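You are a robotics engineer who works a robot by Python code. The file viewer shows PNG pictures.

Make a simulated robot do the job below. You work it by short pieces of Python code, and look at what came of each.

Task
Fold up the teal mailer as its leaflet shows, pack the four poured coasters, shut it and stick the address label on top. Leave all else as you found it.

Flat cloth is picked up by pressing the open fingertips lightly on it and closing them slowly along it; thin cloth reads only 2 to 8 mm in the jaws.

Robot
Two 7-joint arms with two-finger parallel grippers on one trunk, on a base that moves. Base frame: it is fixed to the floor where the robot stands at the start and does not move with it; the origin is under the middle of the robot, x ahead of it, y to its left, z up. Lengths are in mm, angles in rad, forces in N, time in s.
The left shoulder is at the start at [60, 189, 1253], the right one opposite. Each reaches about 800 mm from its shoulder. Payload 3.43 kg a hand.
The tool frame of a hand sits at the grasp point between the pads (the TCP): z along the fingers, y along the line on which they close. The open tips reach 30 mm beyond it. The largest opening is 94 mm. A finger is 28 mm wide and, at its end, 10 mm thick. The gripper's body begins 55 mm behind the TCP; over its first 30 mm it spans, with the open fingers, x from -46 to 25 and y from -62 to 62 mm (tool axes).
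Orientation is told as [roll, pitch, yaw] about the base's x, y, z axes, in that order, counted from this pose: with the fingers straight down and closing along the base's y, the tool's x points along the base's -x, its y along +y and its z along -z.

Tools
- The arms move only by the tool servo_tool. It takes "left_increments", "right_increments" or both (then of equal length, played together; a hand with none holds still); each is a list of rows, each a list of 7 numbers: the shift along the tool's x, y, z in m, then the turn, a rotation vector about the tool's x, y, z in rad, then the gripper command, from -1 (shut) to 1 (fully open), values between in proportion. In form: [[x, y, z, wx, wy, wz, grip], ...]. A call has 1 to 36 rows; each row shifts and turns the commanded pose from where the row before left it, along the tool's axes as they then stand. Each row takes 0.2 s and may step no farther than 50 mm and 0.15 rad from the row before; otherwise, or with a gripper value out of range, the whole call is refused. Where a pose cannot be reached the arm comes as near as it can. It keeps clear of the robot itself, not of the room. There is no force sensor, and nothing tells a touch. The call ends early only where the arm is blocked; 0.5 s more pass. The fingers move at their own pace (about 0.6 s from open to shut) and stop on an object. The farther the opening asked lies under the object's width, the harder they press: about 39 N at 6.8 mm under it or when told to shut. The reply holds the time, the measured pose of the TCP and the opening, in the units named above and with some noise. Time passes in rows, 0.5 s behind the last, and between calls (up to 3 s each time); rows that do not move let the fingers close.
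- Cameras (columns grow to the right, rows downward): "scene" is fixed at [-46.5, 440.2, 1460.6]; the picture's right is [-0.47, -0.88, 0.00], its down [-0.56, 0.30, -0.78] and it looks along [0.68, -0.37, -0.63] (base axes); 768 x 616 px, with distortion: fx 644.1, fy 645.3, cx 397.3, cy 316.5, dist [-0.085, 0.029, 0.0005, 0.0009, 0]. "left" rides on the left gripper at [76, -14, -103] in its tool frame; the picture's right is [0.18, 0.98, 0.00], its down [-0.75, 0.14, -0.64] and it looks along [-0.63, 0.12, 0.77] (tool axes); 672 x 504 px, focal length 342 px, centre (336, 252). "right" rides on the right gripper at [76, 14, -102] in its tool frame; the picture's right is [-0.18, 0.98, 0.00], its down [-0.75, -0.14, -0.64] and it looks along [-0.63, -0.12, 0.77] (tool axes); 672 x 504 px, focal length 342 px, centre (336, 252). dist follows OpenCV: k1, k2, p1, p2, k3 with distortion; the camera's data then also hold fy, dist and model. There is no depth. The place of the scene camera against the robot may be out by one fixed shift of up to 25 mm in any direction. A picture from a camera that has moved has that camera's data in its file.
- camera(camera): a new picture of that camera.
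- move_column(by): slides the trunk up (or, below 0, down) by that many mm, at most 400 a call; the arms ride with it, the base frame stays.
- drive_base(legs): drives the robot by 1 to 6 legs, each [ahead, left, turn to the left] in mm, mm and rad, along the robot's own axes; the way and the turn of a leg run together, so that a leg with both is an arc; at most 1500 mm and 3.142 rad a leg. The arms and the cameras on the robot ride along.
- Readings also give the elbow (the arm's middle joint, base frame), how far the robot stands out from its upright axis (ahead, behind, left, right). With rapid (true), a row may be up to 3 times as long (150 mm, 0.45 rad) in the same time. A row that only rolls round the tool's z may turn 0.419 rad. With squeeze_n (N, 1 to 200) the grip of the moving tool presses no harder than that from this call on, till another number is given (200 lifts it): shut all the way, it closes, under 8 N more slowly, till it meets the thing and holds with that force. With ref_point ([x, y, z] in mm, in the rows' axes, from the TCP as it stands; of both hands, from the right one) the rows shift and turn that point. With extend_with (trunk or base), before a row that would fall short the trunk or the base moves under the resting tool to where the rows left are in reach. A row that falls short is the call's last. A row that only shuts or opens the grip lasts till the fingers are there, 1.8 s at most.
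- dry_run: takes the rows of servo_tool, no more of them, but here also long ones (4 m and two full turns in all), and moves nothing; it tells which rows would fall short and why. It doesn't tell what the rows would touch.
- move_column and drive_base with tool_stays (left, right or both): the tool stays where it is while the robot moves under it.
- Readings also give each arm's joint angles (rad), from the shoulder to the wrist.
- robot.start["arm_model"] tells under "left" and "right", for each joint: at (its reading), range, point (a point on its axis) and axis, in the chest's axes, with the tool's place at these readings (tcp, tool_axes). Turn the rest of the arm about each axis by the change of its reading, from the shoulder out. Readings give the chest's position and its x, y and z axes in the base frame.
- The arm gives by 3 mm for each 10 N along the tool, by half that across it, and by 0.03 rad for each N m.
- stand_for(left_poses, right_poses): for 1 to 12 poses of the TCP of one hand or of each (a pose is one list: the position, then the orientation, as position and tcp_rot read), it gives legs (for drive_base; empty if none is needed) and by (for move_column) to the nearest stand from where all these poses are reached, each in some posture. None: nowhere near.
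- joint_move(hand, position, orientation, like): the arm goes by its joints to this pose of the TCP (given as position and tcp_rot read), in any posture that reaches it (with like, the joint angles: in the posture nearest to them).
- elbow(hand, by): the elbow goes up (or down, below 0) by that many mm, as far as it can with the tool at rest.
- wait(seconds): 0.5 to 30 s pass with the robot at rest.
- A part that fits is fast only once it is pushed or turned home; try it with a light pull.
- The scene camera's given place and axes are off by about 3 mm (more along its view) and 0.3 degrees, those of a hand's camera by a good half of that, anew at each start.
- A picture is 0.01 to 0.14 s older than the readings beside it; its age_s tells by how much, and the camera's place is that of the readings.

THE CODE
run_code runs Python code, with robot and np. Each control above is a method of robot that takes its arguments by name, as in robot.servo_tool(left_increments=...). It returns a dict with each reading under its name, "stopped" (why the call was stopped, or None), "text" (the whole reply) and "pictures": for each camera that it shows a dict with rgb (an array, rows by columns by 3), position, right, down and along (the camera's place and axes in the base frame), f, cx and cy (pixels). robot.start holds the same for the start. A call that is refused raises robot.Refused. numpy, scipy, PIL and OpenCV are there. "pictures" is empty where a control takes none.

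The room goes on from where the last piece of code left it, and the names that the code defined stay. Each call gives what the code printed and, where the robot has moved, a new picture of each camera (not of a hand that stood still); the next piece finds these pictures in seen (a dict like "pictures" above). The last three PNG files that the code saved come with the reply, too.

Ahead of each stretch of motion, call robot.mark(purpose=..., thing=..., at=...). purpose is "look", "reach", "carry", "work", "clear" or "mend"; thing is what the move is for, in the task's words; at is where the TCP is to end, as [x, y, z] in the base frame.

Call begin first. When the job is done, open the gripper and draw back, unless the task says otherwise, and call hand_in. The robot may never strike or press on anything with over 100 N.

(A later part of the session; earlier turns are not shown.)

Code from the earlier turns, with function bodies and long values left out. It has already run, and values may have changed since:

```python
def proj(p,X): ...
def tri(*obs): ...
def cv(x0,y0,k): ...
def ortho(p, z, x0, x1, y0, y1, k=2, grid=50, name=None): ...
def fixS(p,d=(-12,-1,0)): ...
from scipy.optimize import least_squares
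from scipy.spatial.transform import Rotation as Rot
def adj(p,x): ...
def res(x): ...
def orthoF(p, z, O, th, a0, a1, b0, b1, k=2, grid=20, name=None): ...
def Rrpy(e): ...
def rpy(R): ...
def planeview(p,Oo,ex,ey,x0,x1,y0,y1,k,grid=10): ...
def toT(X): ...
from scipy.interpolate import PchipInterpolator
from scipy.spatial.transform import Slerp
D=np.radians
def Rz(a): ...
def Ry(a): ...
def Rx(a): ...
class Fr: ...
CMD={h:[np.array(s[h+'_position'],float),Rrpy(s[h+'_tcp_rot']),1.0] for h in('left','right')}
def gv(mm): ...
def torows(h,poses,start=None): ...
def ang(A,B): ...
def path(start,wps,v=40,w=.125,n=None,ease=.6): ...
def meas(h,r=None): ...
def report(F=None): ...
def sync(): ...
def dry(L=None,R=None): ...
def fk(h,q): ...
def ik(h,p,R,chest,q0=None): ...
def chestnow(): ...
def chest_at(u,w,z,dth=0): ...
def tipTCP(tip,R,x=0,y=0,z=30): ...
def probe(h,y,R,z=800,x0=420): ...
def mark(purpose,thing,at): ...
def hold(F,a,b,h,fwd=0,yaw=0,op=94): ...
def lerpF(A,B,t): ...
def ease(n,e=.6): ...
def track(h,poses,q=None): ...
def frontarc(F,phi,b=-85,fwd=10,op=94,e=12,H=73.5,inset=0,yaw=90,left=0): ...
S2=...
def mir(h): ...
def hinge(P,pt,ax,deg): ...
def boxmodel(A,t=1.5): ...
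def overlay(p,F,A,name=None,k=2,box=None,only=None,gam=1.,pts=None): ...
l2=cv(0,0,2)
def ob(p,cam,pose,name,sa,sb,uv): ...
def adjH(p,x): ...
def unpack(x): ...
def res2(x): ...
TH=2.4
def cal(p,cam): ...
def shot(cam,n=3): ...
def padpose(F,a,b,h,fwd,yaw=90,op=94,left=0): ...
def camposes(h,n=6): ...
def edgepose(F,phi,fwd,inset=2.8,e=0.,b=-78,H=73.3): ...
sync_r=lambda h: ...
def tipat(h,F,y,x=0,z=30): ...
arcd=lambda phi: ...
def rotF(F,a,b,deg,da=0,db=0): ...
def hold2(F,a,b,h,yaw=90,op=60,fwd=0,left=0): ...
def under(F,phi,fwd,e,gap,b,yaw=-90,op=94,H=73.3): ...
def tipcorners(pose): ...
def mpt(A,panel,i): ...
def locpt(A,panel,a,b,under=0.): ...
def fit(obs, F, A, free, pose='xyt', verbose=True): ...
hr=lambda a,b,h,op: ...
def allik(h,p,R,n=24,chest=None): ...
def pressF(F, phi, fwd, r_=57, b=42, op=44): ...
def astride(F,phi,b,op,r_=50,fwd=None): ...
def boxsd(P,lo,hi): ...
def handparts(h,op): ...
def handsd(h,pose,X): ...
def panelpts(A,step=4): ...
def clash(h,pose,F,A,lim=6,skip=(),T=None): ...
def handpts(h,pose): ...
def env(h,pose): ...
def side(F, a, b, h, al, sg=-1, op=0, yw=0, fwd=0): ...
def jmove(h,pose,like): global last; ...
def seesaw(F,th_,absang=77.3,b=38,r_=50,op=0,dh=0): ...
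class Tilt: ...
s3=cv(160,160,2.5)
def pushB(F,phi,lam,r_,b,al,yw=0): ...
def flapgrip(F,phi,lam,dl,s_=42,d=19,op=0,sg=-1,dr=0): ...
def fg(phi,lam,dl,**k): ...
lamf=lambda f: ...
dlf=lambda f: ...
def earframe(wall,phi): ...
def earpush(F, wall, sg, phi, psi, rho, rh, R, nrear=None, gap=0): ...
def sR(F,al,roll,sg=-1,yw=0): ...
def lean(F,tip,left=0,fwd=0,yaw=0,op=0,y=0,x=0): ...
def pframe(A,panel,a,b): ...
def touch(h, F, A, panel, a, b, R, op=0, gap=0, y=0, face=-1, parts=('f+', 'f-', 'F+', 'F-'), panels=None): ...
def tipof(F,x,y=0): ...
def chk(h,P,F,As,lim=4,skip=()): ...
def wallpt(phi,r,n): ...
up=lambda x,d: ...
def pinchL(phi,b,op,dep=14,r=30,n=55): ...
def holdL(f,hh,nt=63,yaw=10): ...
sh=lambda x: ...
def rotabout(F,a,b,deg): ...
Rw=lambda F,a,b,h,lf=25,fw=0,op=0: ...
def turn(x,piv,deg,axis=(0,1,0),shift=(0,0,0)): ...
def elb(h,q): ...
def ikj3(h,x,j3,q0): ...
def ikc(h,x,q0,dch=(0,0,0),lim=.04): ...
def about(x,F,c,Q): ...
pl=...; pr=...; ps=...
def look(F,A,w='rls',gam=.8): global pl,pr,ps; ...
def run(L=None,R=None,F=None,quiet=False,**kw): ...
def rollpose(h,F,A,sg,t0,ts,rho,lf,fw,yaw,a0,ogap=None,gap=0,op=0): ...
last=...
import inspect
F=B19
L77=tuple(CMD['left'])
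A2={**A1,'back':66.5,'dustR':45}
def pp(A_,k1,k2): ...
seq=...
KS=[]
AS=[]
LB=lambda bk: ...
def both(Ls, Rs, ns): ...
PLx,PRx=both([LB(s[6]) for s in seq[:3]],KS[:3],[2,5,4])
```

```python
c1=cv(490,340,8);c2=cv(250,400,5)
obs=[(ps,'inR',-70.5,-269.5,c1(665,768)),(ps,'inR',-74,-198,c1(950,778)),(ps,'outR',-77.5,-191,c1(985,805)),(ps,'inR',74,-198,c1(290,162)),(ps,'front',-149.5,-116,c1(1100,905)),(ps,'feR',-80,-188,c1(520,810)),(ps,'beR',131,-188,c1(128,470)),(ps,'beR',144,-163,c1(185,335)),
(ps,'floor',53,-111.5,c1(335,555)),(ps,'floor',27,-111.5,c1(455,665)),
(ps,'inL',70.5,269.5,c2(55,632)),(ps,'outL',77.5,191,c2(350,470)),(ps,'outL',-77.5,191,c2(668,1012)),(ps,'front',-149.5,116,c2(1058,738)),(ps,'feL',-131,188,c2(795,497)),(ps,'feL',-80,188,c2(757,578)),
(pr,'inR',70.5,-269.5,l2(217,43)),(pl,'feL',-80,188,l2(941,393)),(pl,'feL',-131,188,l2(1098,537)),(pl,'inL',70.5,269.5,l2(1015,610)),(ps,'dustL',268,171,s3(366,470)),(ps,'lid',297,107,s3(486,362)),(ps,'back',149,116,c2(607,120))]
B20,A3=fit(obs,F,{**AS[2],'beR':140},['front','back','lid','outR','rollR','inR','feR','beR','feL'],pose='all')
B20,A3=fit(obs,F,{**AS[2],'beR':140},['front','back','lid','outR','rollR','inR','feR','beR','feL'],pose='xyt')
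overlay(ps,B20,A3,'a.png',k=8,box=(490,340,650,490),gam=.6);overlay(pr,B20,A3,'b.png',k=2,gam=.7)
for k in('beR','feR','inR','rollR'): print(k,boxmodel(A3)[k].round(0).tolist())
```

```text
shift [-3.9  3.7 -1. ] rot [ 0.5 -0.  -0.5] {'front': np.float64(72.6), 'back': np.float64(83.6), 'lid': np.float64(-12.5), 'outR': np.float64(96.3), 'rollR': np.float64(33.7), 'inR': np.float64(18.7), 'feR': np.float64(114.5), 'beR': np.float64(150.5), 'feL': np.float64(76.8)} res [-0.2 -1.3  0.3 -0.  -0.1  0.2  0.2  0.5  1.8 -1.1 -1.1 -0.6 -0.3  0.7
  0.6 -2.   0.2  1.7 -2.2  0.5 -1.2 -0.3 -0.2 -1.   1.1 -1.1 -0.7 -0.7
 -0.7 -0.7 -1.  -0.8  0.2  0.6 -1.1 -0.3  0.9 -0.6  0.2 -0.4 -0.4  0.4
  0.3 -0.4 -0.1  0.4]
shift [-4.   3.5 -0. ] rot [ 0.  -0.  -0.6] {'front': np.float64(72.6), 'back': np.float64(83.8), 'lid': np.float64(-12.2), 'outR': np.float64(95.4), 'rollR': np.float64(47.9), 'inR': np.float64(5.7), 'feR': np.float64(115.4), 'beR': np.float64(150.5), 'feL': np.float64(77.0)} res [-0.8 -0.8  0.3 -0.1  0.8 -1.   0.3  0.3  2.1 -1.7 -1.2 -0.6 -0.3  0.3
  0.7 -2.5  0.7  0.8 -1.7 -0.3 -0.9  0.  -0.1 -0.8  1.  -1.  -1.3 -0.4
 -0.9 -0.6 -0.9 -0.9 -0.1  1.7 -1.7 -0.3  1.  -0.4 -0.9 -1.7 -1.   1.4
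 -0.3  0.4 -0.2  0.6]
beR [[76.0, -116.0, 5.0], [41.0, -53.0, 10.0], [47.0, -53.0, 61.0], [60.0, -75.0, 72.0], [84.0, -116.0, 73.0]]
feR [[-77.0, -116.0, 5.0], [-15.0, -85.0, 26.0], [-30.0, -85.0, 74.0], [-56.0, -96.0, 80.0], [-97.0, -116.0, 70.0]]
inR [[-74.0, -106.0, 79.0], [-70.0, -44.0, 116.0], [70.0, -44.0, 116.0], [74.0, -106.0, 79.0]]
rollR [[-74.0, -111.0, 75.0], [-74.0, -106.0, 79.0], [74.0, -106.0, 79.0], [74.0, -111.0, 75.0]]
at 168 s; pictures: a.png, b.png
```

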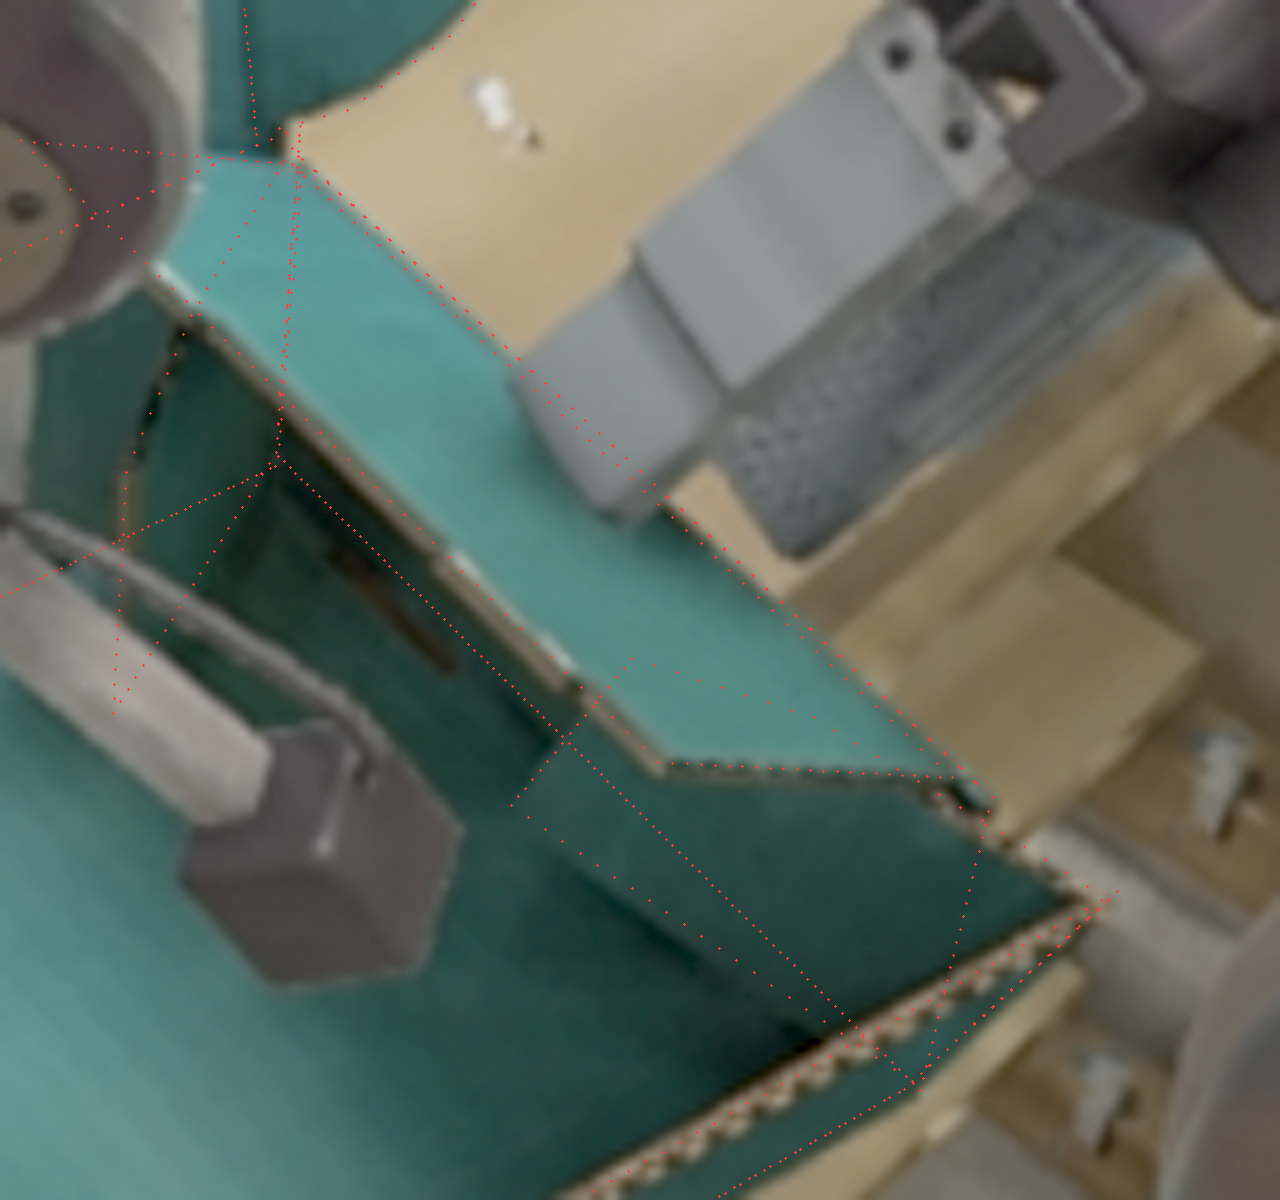

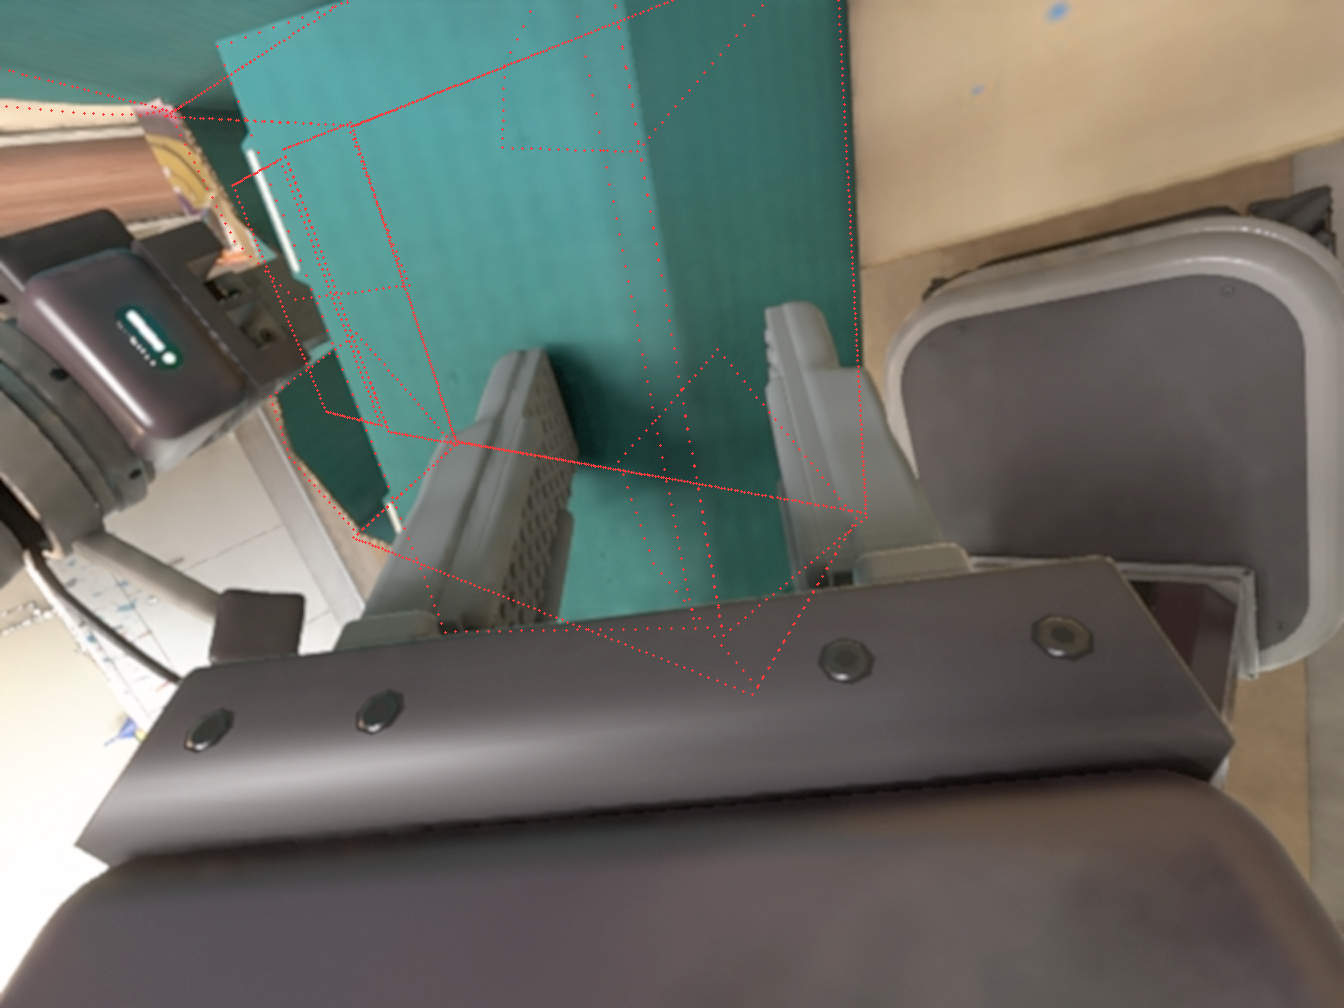

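```python
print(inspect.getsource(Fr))
F=B20
def split(ts): # first crease takes most of the bend at first
    r1=np.interp(ts,[0,54,100,140,180],[0,44,72,88,90]);return r1,ts-r1
def Aset(A,sg,t0,ts,**k):
    S='L' if sg>0 else 'R';r1,r2=split(ts);return {**A,'out'+S:t0,'roll'+S:r1,'in'+S:r2,**k}
def fcorners(x,ys):
    op=(x[2]+1)*47;return x[0]+np.array([[xx,ys*(op/2+t),30] for xx in(-13,13) for t in(0,9)])@x[1].T
def contact(F,A,x,sg,ys):
    S='L' if sg>0 else 'R';o,ea,eb,n=pframe(A,'in'+S,0,sg*198);C=F.inv(fcorners(x,ys))-o;d=-C@n;i=d.argmin();return round(d[i]-TH/2,1),round(C[i]@ea,1),round(sg*C[i]@eb,1)
xm=(*meas('right'),gv(45));print('contact gap,a,rho',contact(F,A3,xm,-1,-1),contact(F,A3,tuple(CMD['right']),-1,-1))
def diag(h,F,A,sg,rho,R,s,ogap,hc=None):
    # inner finger's lowest corner on the inner panel at rho; outer pad ogap from the box's front corner, which lies s from the pad's middle
    S='L' if sg>0 else 'R';Rl=F.R.T@R;yo=np.sign(Rl[1,1]*sg);xs=np.sign(Rl[0,0])
    o,ea,eb,n=pframe(A,'in'+S,0,sg*198);t=np.linspace(0,1,75)[:,None]
    E=[]
    a,b=locpt(A,'front',-76,sg*117),locpt(A,'front',-149.5,sg*117);E.append(a+(b-a)*t-pframe(A,'front',-100,0)[3]*1.2)
    a,b=locpt(A,'out'+S,-77.5,sg*118),locpt(A,'out'+S,-77.5,sg*191);E.append(a+(b-a)*t-pframe(A,'out'+S,0,sg*150)[3]*1.2)
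    def info(v):
        p,op=v[:3],v[3];C=p+np.array([[xx,-yo*(op/2+tt),30] for xx in(-13,13) for tt in(0,9)])@Rl.T-o;d=-C@n;i=d.argmin()
        best=None
        for k,e in enumerate(E):
            Q=(e-p)@Rl;j=np.abs(Q[:,2]-28).argmin()
            # point of the edge at the tip's depth, or the edge's top if that stands out farther
            zz=Q[:,2];q=np.array([np.interp(28,zz[::-1],Q[::-1,m]) for m in range(3)]);hh=np.interp(28,zz[::-1],e[::-1,2])
            if Q[-1,1]*yo>q[1]*yo: q=Q[-1];hh=e[-1,2]
            if best is None or q[1]*yo>best[0][1]*yo: best=(q,k,hh,Q[-1,2])
        return d[i]-TH/2,sg*C[i]@eb,C[i]@ea,best
    def f(v):
        g,r_,a_,(q,k,hh,zt)=info(v);return [g,r_-rho,v[3]/2-q[1]*yo-ogap,-xs*q[0]-s]
    v=least_squares(f,[-75,sg*115,90,45]).x;g,r_,a_,(q,k,hh,zt)=info(v)
    return (F.p(v[:3]),R,gv(v[3])),dict(op=round(v[3],1),a=round(a_),edge=['front','out'][k],hc=round(hh),ztop=round(zt),res=np.abs(f(v)).max().round(1))
A4={**A3,'back':90,'beR':92,'feR':92,'lid':-12}
S2=[(89,54,30,38,15,-220,73,2,5),(89,56,30,38,15,-220,80,3,0),(90,62,29,36,14,-220,87,4,0),(90,80,29,30,11,-220,87,4,0),(90,100,29,24,8,-220,87,4,0),(90,125,30,17,5,-220,87,5,0),(90,148,34,10,2,-220,87,5,0),(90,166,44,4,0,-220,87,5,0),(90,180,50,0,0,-220,87,5,0)]
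KD=[];AD=[]
for t0,ts,rho,lf,fw,yw,ph,s,og in S2:
    A_=Aset(A4,-1,t0,ts,front=ph);x,i=diag('right',F,A_,-1,rho,F.rot(yw,fw,lf),s,og);KD.append(x);AD.append(A_);print(ts,tipof(F,x),i,clash('right',x,F,A_,lim=3))
print(track('right',KD).round(2))
```

```text
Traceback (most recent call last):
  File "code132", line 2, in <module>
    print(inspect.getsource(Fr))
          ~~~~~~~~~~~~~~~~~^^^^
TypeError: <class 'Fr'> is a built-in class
at 168 s; pictures: none, as the robot has not moved
```

```python
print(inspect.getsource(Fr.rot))
F=B20
def split(ts): # first crease takes most of the bend at first
    r1=np.interp(ts,[0,54,100,140,180],[0,44,72,88,90]);return r1,ts-r1
def Aset(A,sg,t0,ts,**k):
    S='L' if sg>0 else 'R';r1,r2=split(ts);return {**A,'out'+S:t0,'roll'+S:r1,'in'+S:r2,**k}
def fcorners(x,ys):
    op=(x[2]+1)*47;return x[0]+np.array([[xx,ys*(op/2+t),30] for xx in(-13,13) for t in(0,9)])@x[1].T
def contact(F,A,x,sg,ys):
    S='L' if sg>0 else 'R';o,ea,eb,n=pframe(A,'in'+S,0,sg*198);C=F.inv(fcorners(x,ys))-o;d=-C@n;i=d.argmin();return round(d[i]-TH/2,1),round(C[i]@ea,1),round(sg*C[i]@eb,1)
xm=(*meas('right'),gv(45));print('contact gap,a,rho',contact(F,A3,xm,-1,-1),contact(F,A3,tuple(CMD['right']),-1,-1))
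def diag(h,F,A,sg,rho,R,s,ogap,hc=None):
    # inner finger's lowest corner on the inner panel at rho; outer pad ogap from the box's front corner, which lies s from the pad's middle
    S='L' if sg>0 else 'R';Rl=F.R.T@R;yo=np.sign(Rl[1,1]*sg);xs=np.sign(Rl[0,0])
    o,ea,eb,n=pframe(A,'in'+S,0,sg*198);t=np.linspace(0,1,75)[:,None]
    E=[]
    a,b=locpt(A,'front',-76,sg*117),locpt(A,'front',-149.5,sg*117);E.append(a+(b-a)*t-pframe(A,'front',-100,0)[3]*1.2)
    a,b=locpt(A,'out'+S,-77.5,sg*118),locpt(A,'out'+S,-77.5,sg*191);E.append(a+(b-a)*t-pframe(A,'out'+S,0,sg*150)[3]*1.2)
    def info(v):
        p,op=v[:3],v[3];C=p+np.array([[xx,-yo*(op/2+tt),30] for xx in(-13,13) for tt in(0,9)])@Rl.T-o;d=-C@n;i=d.argmin()
        best=None
        for k,e in enumerate(E):
            Q=(e-p)@Rl;j=np.abs(Q[:,2]-28).argmin()
            zz=Q[:,2];q=np.array([np.interp(28,zz[::-1],Q[::-1,m]) for m in range(3)]);hh=np.interp(28,zz[::-1],e[::-1,2])
            if Q[-1,1]*yo>q[1]*yo: q=Q[-1];hh=e[-1,2]
            if best is None or q[1]*yo>best[0][1]*yo: best=(q,k,hh,Q[-1,2])
        return d[i]-TH/2,sg*C[i]@eb,C[i]@ea,best
    def f(v):
        g,r_,a_,(q,k,hh,zt)=info(v);return [g,r_-rho,v[3]/2-q[1]*yo-ogap,-xs*q[0]-s]
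    v=least_squares(f,[-75,sg*115,90,45]).x;g,r_,a_,(q,k,hh,zt)=info(v)
    return (F.p(v[:3]),R,gv(v[3])),dict(op=round(v[3],1),a=round(a_),edge=['front','out'][k],hc=round(hh),ztop=round(zt),res=np.abs(f(v)).max().round(1))
A4={**A3,'back':90,'beR':92,'feR':92,'lid':-12}
S2=[(89,54,30,38,15,-220,73,2,5),(89,56,30,38,15,-220,80,3,0),(90,62,29,36,14,-220,87,4,0),(90,80,29,30,11,-220,87,4,0),(90,100,29,24,8,-220,87,4,0),(90,125,30,17,5,-220,87,5,0),(90,148,34,10,2,-220,87,5,0),(90,166,44,4,0,-220,87,5,0),(90,180,50,0,0,-220,87,5,0)]
KD=[];AD=[]
for t0,ts,rho,lf,fw,yw,ph,s,og in S2:
    A_=Aset(A4,-1,t0,ts,front=ph);x,i=diag('right',F,A_,-1,rho,F.rot(yw,fw,lf),s,og);KD.append(x);AD.append(A_);print(ts,tipof(F,x),i,clash('right',x,F,A_,lim=3))
print(track('right',KD).round(2))
```

```text
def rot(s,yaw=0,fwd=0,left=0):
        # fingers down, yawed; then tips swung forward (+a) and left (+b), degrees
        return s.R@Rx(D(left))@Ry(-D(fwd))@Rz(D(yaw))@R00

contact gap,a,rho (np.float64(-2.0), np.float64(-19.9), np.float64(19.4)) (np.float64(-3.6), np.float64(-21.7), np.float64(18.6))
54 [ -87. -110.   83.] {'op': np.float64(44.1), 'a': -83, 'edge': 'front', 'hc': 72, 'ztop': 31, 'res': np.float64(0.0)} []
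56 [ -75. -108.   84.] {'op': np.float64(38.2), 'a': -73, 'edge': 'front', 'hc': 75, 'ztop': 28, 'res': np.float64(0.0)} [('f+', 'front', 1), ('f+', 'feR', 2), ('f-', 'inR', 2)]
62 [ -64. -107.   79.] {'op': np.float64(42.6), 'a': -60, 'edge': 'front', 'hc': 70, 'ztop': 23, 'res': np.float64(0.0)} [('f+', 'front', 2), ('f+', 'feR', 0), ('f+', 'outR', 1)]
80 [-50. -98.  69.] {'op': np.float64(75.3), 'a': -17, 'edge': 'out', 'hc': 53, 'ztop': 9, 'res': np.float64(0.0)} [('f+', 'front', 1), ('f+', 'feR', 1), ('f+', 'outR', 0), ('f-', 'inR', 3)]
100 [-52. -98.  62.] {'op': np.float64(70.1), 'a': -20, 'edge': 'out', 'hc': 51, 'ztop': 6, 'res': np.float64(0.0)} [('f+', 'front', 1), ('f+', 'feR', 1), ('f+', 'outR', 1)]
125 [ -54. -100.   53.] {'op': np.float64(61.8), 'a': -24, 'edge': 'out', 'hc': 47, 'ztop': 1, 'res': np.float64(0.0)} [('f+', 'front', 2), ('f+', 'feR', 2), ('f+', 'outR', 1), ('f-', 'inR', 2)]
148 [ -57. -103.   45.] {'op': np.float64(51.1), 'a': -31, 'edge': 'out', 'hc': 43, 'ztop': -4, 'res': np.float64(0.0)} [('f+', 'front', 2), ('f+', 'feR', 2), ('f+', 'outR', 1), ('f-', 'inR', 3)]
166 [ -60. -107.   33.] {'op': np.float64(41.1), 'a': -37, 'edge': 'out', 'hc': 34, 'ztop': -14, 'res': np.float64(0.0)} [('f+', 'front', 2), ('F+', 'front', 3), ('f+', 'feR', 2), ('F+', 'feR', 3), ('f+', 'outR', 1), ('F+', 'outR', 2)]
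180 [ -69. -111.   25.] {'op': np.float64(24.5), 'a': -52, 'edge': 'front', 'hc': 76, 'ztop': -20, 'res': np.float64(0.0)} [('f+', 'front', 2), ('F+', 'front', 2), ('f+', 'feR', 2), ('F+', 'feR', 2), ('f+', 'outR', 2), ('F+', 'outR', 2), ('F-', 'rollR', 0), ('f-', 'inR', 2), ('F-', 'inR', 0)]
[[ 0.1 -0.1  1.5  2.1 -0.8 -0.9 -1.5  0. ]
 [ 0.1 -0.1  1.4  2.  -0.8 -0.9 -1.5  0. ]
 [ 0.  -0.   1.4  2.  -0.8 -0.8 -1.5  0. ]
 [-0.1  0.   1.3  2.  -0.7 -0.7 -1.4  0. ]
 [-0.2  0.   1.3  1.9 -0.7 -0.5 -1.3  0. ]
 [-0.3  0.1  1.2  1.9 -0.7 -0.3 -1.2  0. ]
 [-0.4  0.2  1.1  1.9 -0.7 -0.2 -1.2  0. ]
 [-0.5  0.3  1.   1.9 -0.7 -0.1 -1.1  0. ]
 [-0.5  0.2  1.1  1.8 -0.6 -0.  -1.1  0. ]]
at 168 s; pictures: none, as the robot has not moved
```

```python
A5=Aset(A4,-1,88.5,65,front=73)
P0=locpt(A3,'inR',-20,-198-19.4);P1=locpt(A5,'inR',-20,-198-19.4);print(P0,P1,P1-P0)
R0=tuple(CMD['right']);dv=F.R@(P1-P0)
Ra=(R0[0]+dv,R0[1],gv(48))
Lc=tuple(CMD['left'])
Lup=about(Lc,F,(76,115.5,1.2),Ry(D(-6.2)));Lpr=up(Lup,-7.5)
print(tipof(F,Lup),tipof(F,Lpr),track('left',[Lup,Lpr]).round(2))
PLx,PRx=both([Lc,Lup,Lpr],[Ra,Ra,Ra],[4,4,3])
chk('right',[Ra],F,A5)
dry(L=PLx,R=PRx)
```

```text
[-20.  -88.9  89.3] [-20.  -97.3  88.6] [ 0.  -8.3 -0.7]
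[20. 81. 16.] [20. 81.  9.] [[-0.4  0.4  1.1  1.6 -2.3  0.2  2.8  0. ]
 [-0.4  0.4  1.1  1.6 -2.3  0.2  2.8  0. ]]
[  -9. -116.   76.] op 48 [('f-', 'inR', -1)] (58, 206, 477)
every row is in reach
at 168 s; pictures: scene
```

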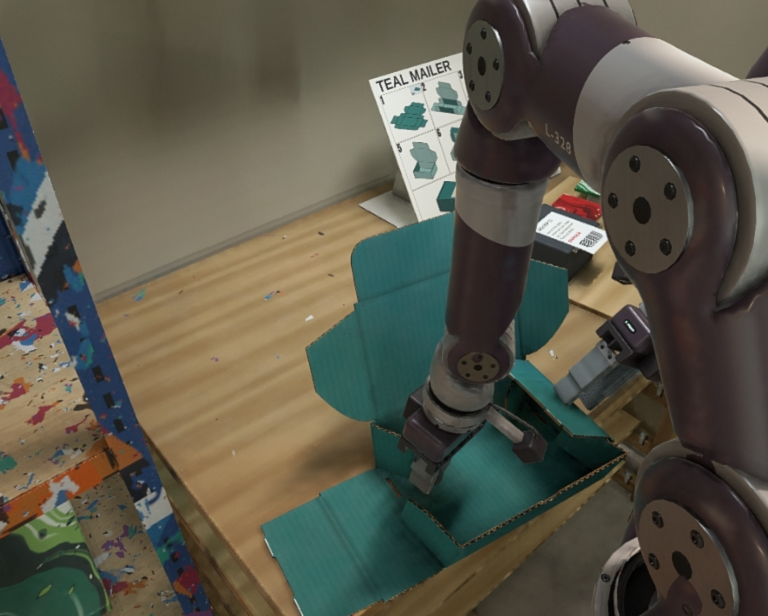

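```python
Lpr=up(Lup,-9)
mark('work','right side wall of the teal mailer',Ra[0])
run(R=path(R0,[Ra],n=3),quiet=True)
mark('work','back wall of the teal mailer',Lpr[0])
run(L=path(Lc,[Lup,Lpr],n=6),F=F,squeeze_n=200)
look(F,A5,'rs');overlay(ps,F,A5,'c.png',k=8,box=(490,340,650,490),gam=.6)
```

```text
left at [10.  78.2 40.4] err [-2.5  0.6  4.4] rot err mrad [ 1.3 -0.  -0.4] open 6.4 q [-0.39, 0.34, 1.17, 1.55, -2.28, 0.24, 2.81]
right at [ -15.  -134.7  104.3] err [ 1.  -1.7  4.7] rot err mrad [ 3.1 -8.5 -3.4] open 48.7 q [0.11, -0.08, 1.43, 1.82, -1.06, -0.69, -1.95]
at 171 s; pictures: scene, right, left, b.png, a.png, c.png
```

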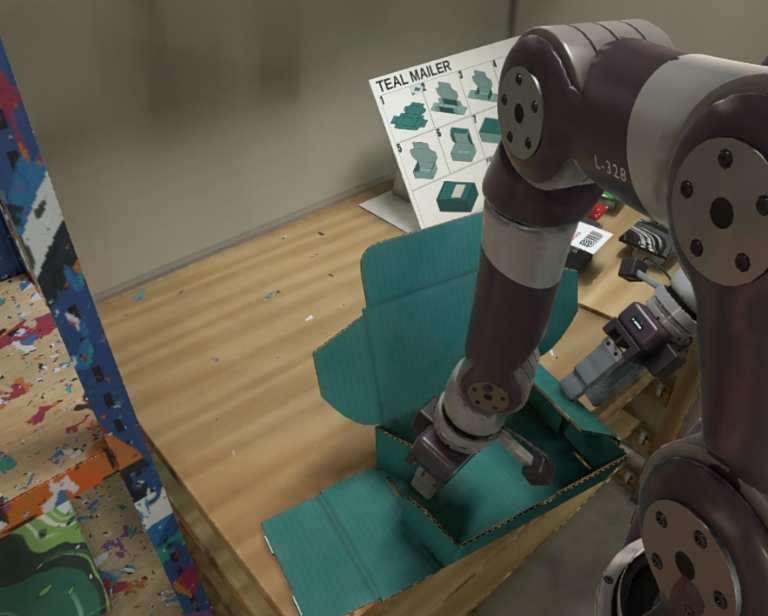

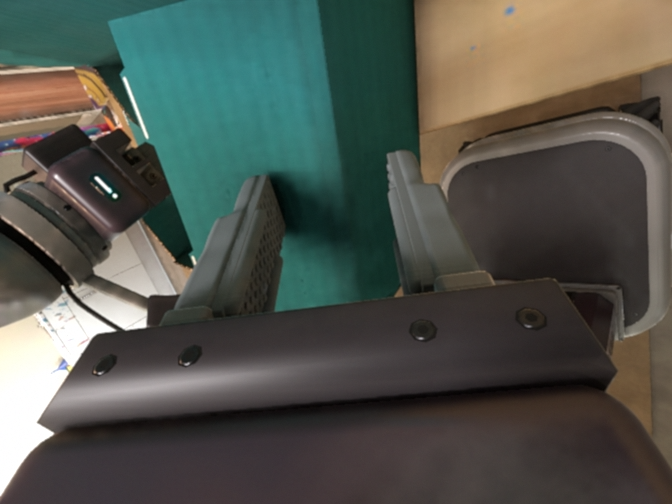

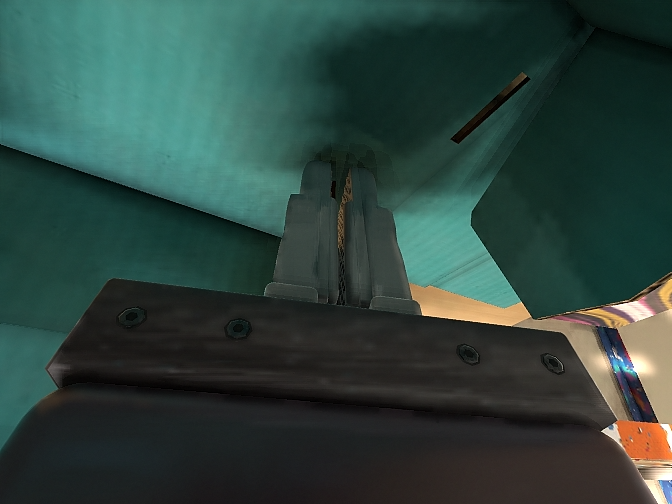

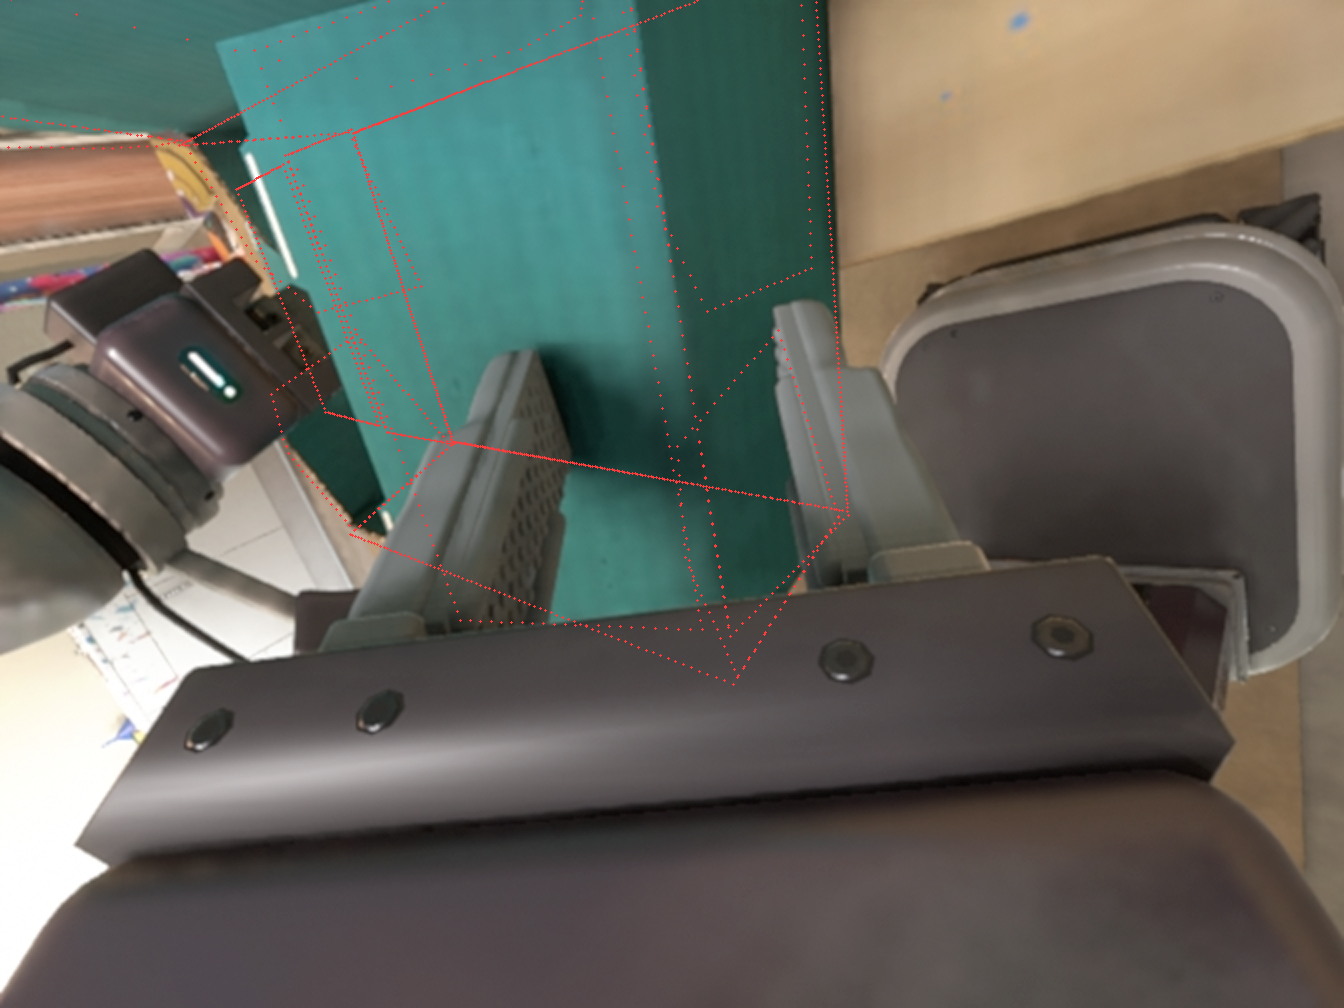

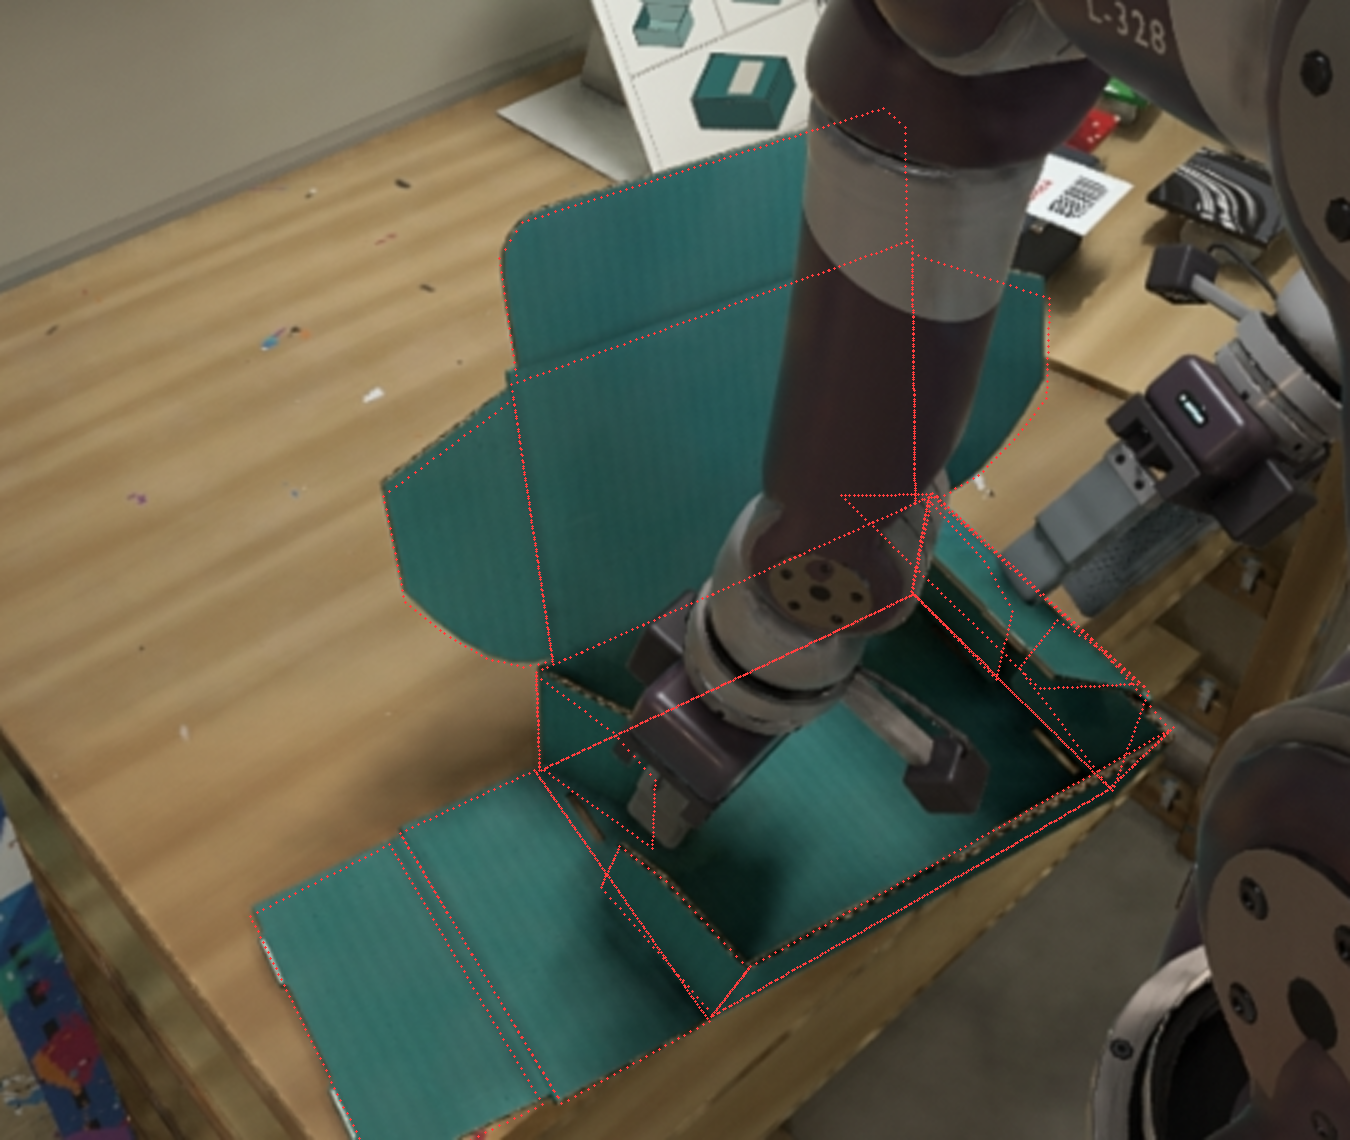

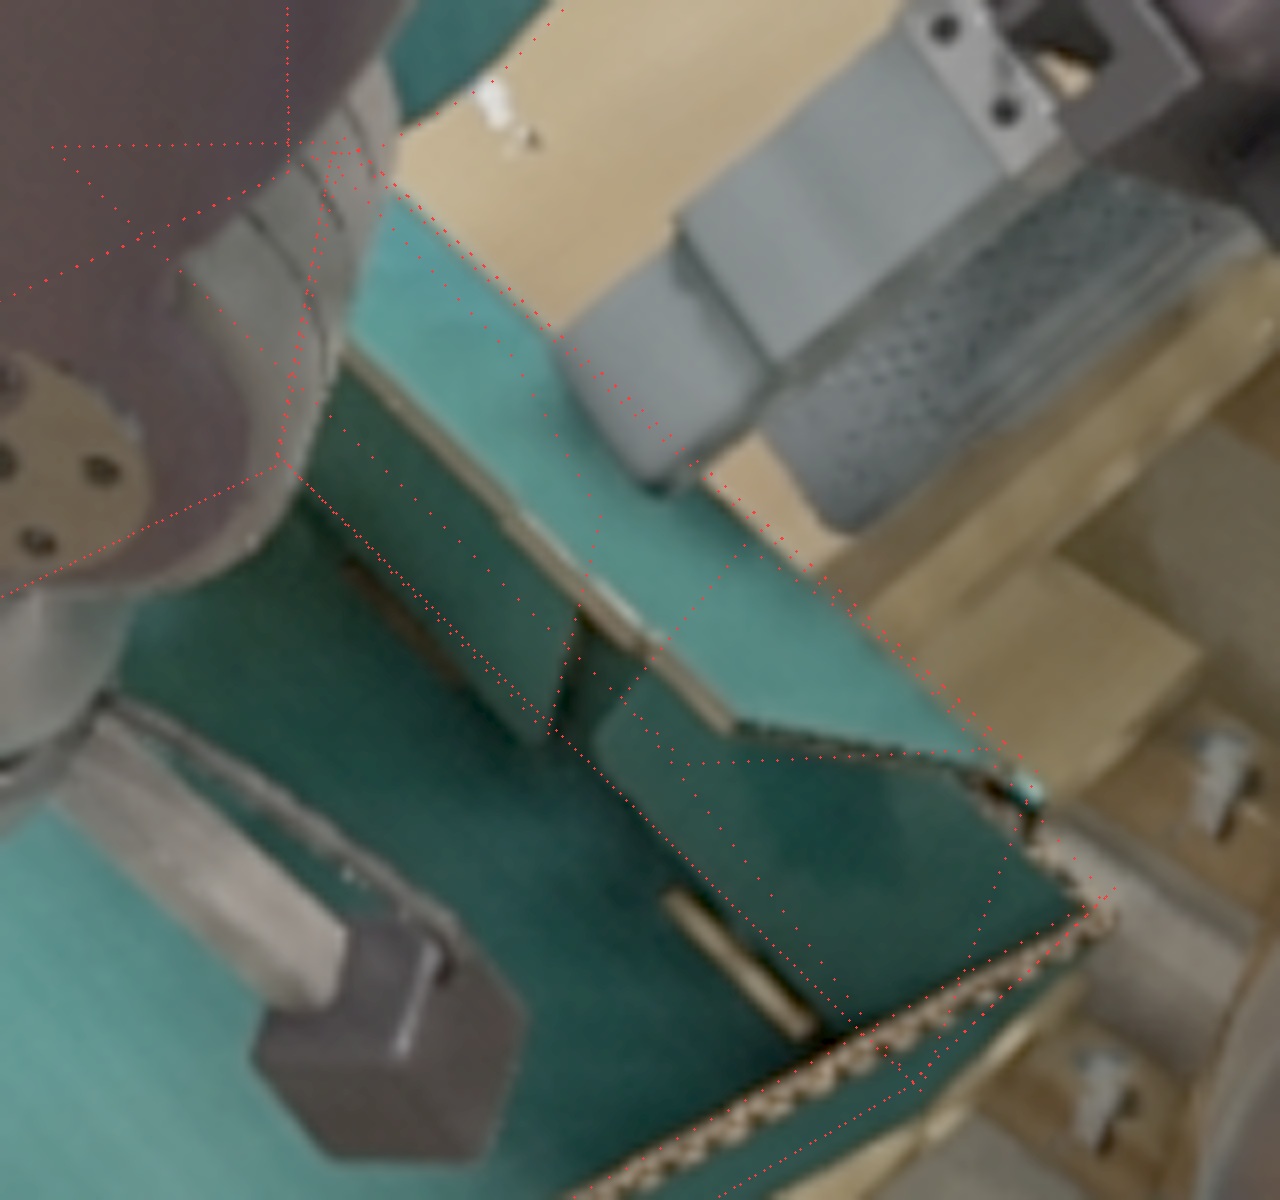

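```python
obs=[(ps,'inR',-70.5,-269.5,c1(735,725)),(ps,'outR',-77.5,-191,c1(1035,800)),(ps,'front',-149.5,-116,c1(1108,918)),(ps,'feR',-80,-188,c1(590,745)),(ps,'beR',80,-188,c1(542,745)),
(ps,'floor',53,-111.5,c1(345,565)),(ps,'floor',-27,-111.5,c1(675,895)),(ps,'floor',-53,-111.5,c1(810,1032)),
(ps,'inL',70.5,269.5,s3(252,911)),(ps,'outL',77.5,191,s3(399,829)),(ps,'outL',-77.5,191,s3(561,1101)),(ps,'front',-149.5,116,s3(752,967)),
(pr,'inR',70.5,-269.5,l2(217,43)),(pr,'inR',27,-272,l2(291,277)),(ps,'dustL',268,171,s3(382,483)),(ps,'lid',297,107,s3(507,373)),(ps,'back',149,116,s3(537,668)),(pl,'feL',-80,188,(471,222)),(pl,'feL',-131,188,(531,317))]
B21,A6=fit(obs,F,A5,['front','back','lid','outR','rollR','inR','feR','beR','feL'],pose='all')
B21,A6=fit(obs,F,A5,['front','back','lid','outR','inR','feR','beR','feL'],pose='xyt')
for k in('beR','feR','inR','rollR','dustR'): print(k,boxmodel(A6)[k].round(0).tolist())
rs=[robot.camera(camera='right') for i in range(3)]
print([list(r.keys()) for r in rs][0]); print(contact(B21,A6,(*meas('right'),gv(48.7)),-1,-1),contact(B21,A6,tuple(CMD['right']),-1,-1))
overlay(pr,B21,A6,'b.png',k=2,gam=.7);overlay(ps,None,None,'a.png',k=16,box=(585,415,640,470),gam=.55)
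```

```text
shift [-0.  -1.  -2.4] rot [ 0.5  0.2 -0.5] {'front': np.float64(73.4), 'back': np.float64(88.5), 'lid': np.float64(-13.6), 'outR': np.float64(92.2), 'rollR': np.float64(50.8), 'inR': np.float64(-1.6), 'feR': np.float64(99.1), 'beR': np.float64(94.0), 'feL': np.float64(78.2)} res [-1.  -2.7 -2.3  0.   0.9 -2.  -0.4 -0.6  0.1  0.2  0.4  1.5 -0.8  0.7
 -3.6 -2.3 -0.2 -0.3  1.   0.2 -0.5 -0.5 -1.3 -1.5 -0.2 -0.2  1.7  2.7
 -0.2 -0.1  0.   0.2  0.  -0.2 -2.9 -2.5  2.1  0.5]
shift [-0.1 -1.  -0. ] rot [ 0.   0.  -0.6] {'front': np.float64(74.4), 'back': np.float64(89.5), 'lid': np.float64(-14.3), 'outR': np.float64(90.0), 'inR': np.float64(3.9), 'feR': np.float64(100.0), 'beR': np.float64(94.9), 'feL': np.float64(77.9)} res [-1.  -2.1 -0.  -2.3  0.6 -4.3 -0.9 -1.3 -0.2 -0.5  1.  -0.3 -0.2 -0.9
 -3.  -3.8 -0.2 -0.5  1.  -0.3 -0.6 -0.7 -2.4 -2.7 -0.6  1.7  1.8  4.1
 -0.8  0.8 -0.4  0.6  0.2 -0.1 -2.4 -1.9  1.5  2.6]
beR [[76.0, -116.0, 5.0], [4.0, -110.0, 7.0], [5.0, -110.0, 58.0], [30.0, -112.0, 71.0], [77.0, -116.0, 73.0]]
feR [[-77.0, -116.0, 5.0], [-9.0, -104.0, 25.0], [-23.0, -104.0, 74.0], [-50.0, -108.0, 80.0], [-95.0, -116.0, 71.0]]
inR [[-74.0, -113.0, 80.0], [-70.0, -54.0, 121.0], [70.0, -54.0, 121.0], [74.0, -113.0, 80.0]]
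rollR [[-74.0, -118.0, 75.0], [-74.0, -113.0, 80.0], [74.0, -113.0, 80.0], [74.0, -118.0, 75.0]]
dustR [[77.0, -107.0, 77.0], [68.0, -118.0, 84.0], [60.0, -130.0, 100.0], [54.0, -142.0, 124.0], [50.0, -152.0, 150.0], [63.0, -152.0, 202.0], [113.0, -107.0, 212.0]]
['stopped', 'text', 'taken', 'pictures']
(np.float64(-0.9), np.float64(-19.4), np.float64(21.6)) (np.float64(-5.8), np.float64(-20.7), np.float64(19.8))
at 171 s; pictures: b.png, a.png
```

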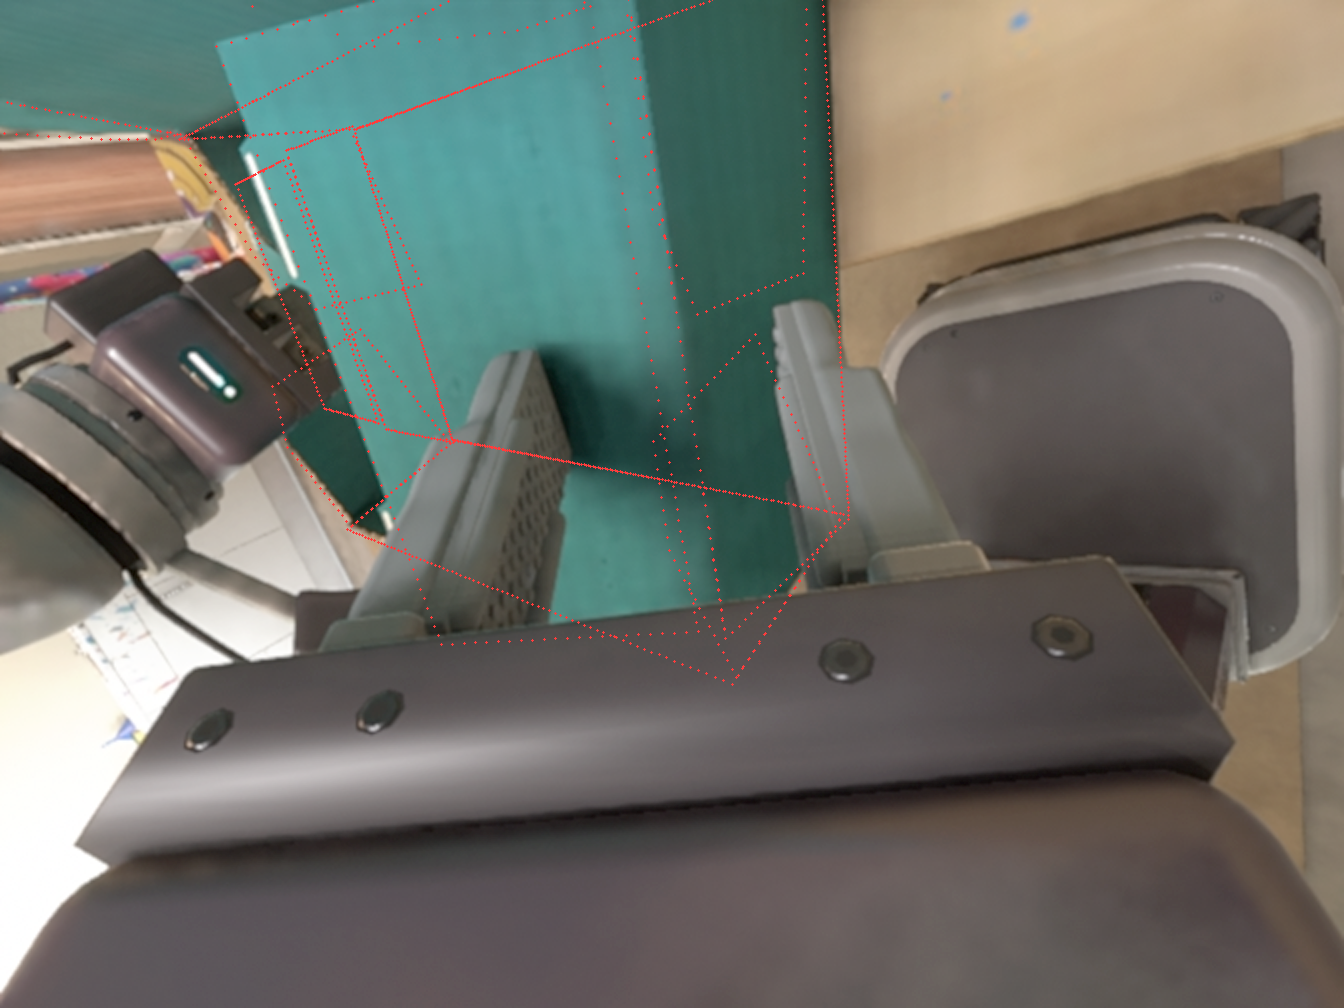

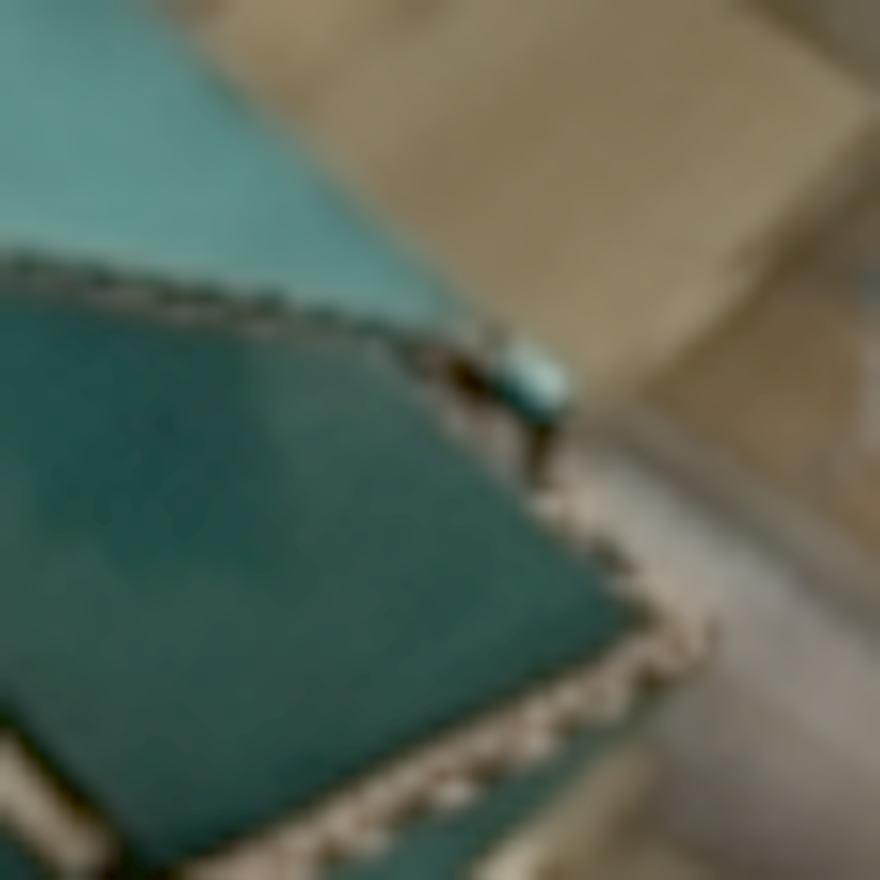

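```python
def fm(x,op):  # marks on the inner finger: tip corners and shoulder corners
    return x[0]+np.array([[13,-(op/2+9),30],[-13,-(op/2+9),30],[14,-(op/2+15),0],[-14,-(op/2+15),0]])@x[1].T
for x,op in((R0,45.2),(Ra,48.7),((*meas('right'),0),48.7)):
    print(((proj(ps,fm(x,op))-[490,340]+.5)*8).round(0).tolist())
print(last['text'])
```

```text
[[497.0, 406.0], [588.0, 547.0], [619.0, 268.0], [723.0, 421.0]]
[[533.0, 387.0], [624.0, 528.0], [656.0, 249.0], [760.0, 401.0]]
[[542.0, 354.0], [633.0, 495.0], [667.0, 216.0], [770.0, 369.0]]
t: 171.0
left_position: [336.6, 181.0, 841.0]
left_tcp_rot: [0.035, -0.297, 0.366]
left_opening: 6.4
left_joint angles: [-0.387, 0.34, 1.166, 1.55, -2.279, 0.236, 2.806]
left_elbow: [226.3, 161.1, 1299.4]
right_position: [320.0, -32.7, 904.9]
right_tcp_rot: [-0.647, 0.205, 3.041]
right_opening: 48.7
right_joint angles: [0.108, -0.077, 1.431, 1.82, -1.059, -0.689, -1.946]
right_elbow: [249.1, -151.6, 1336.2]
left joints allow a turn about the tool's z of: [6.283, -1.222]
trunk travel left (down, up): [-747.0, 243.0]
robot x, y, heading: [-2.7, -1.0, 0.221]
stands out: [398.0, 259.0, 273.0, 270.0]
chest position: [-1.3, -1.1, 1177.5]
chest axes: [[0.9753, 0.2208, 0.001], [-0.2208, 0.9753, 0.0007], [-0.0008, -0.0009, 1.0]]
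at 171 s; pictures: none, as the robot has not moved
```

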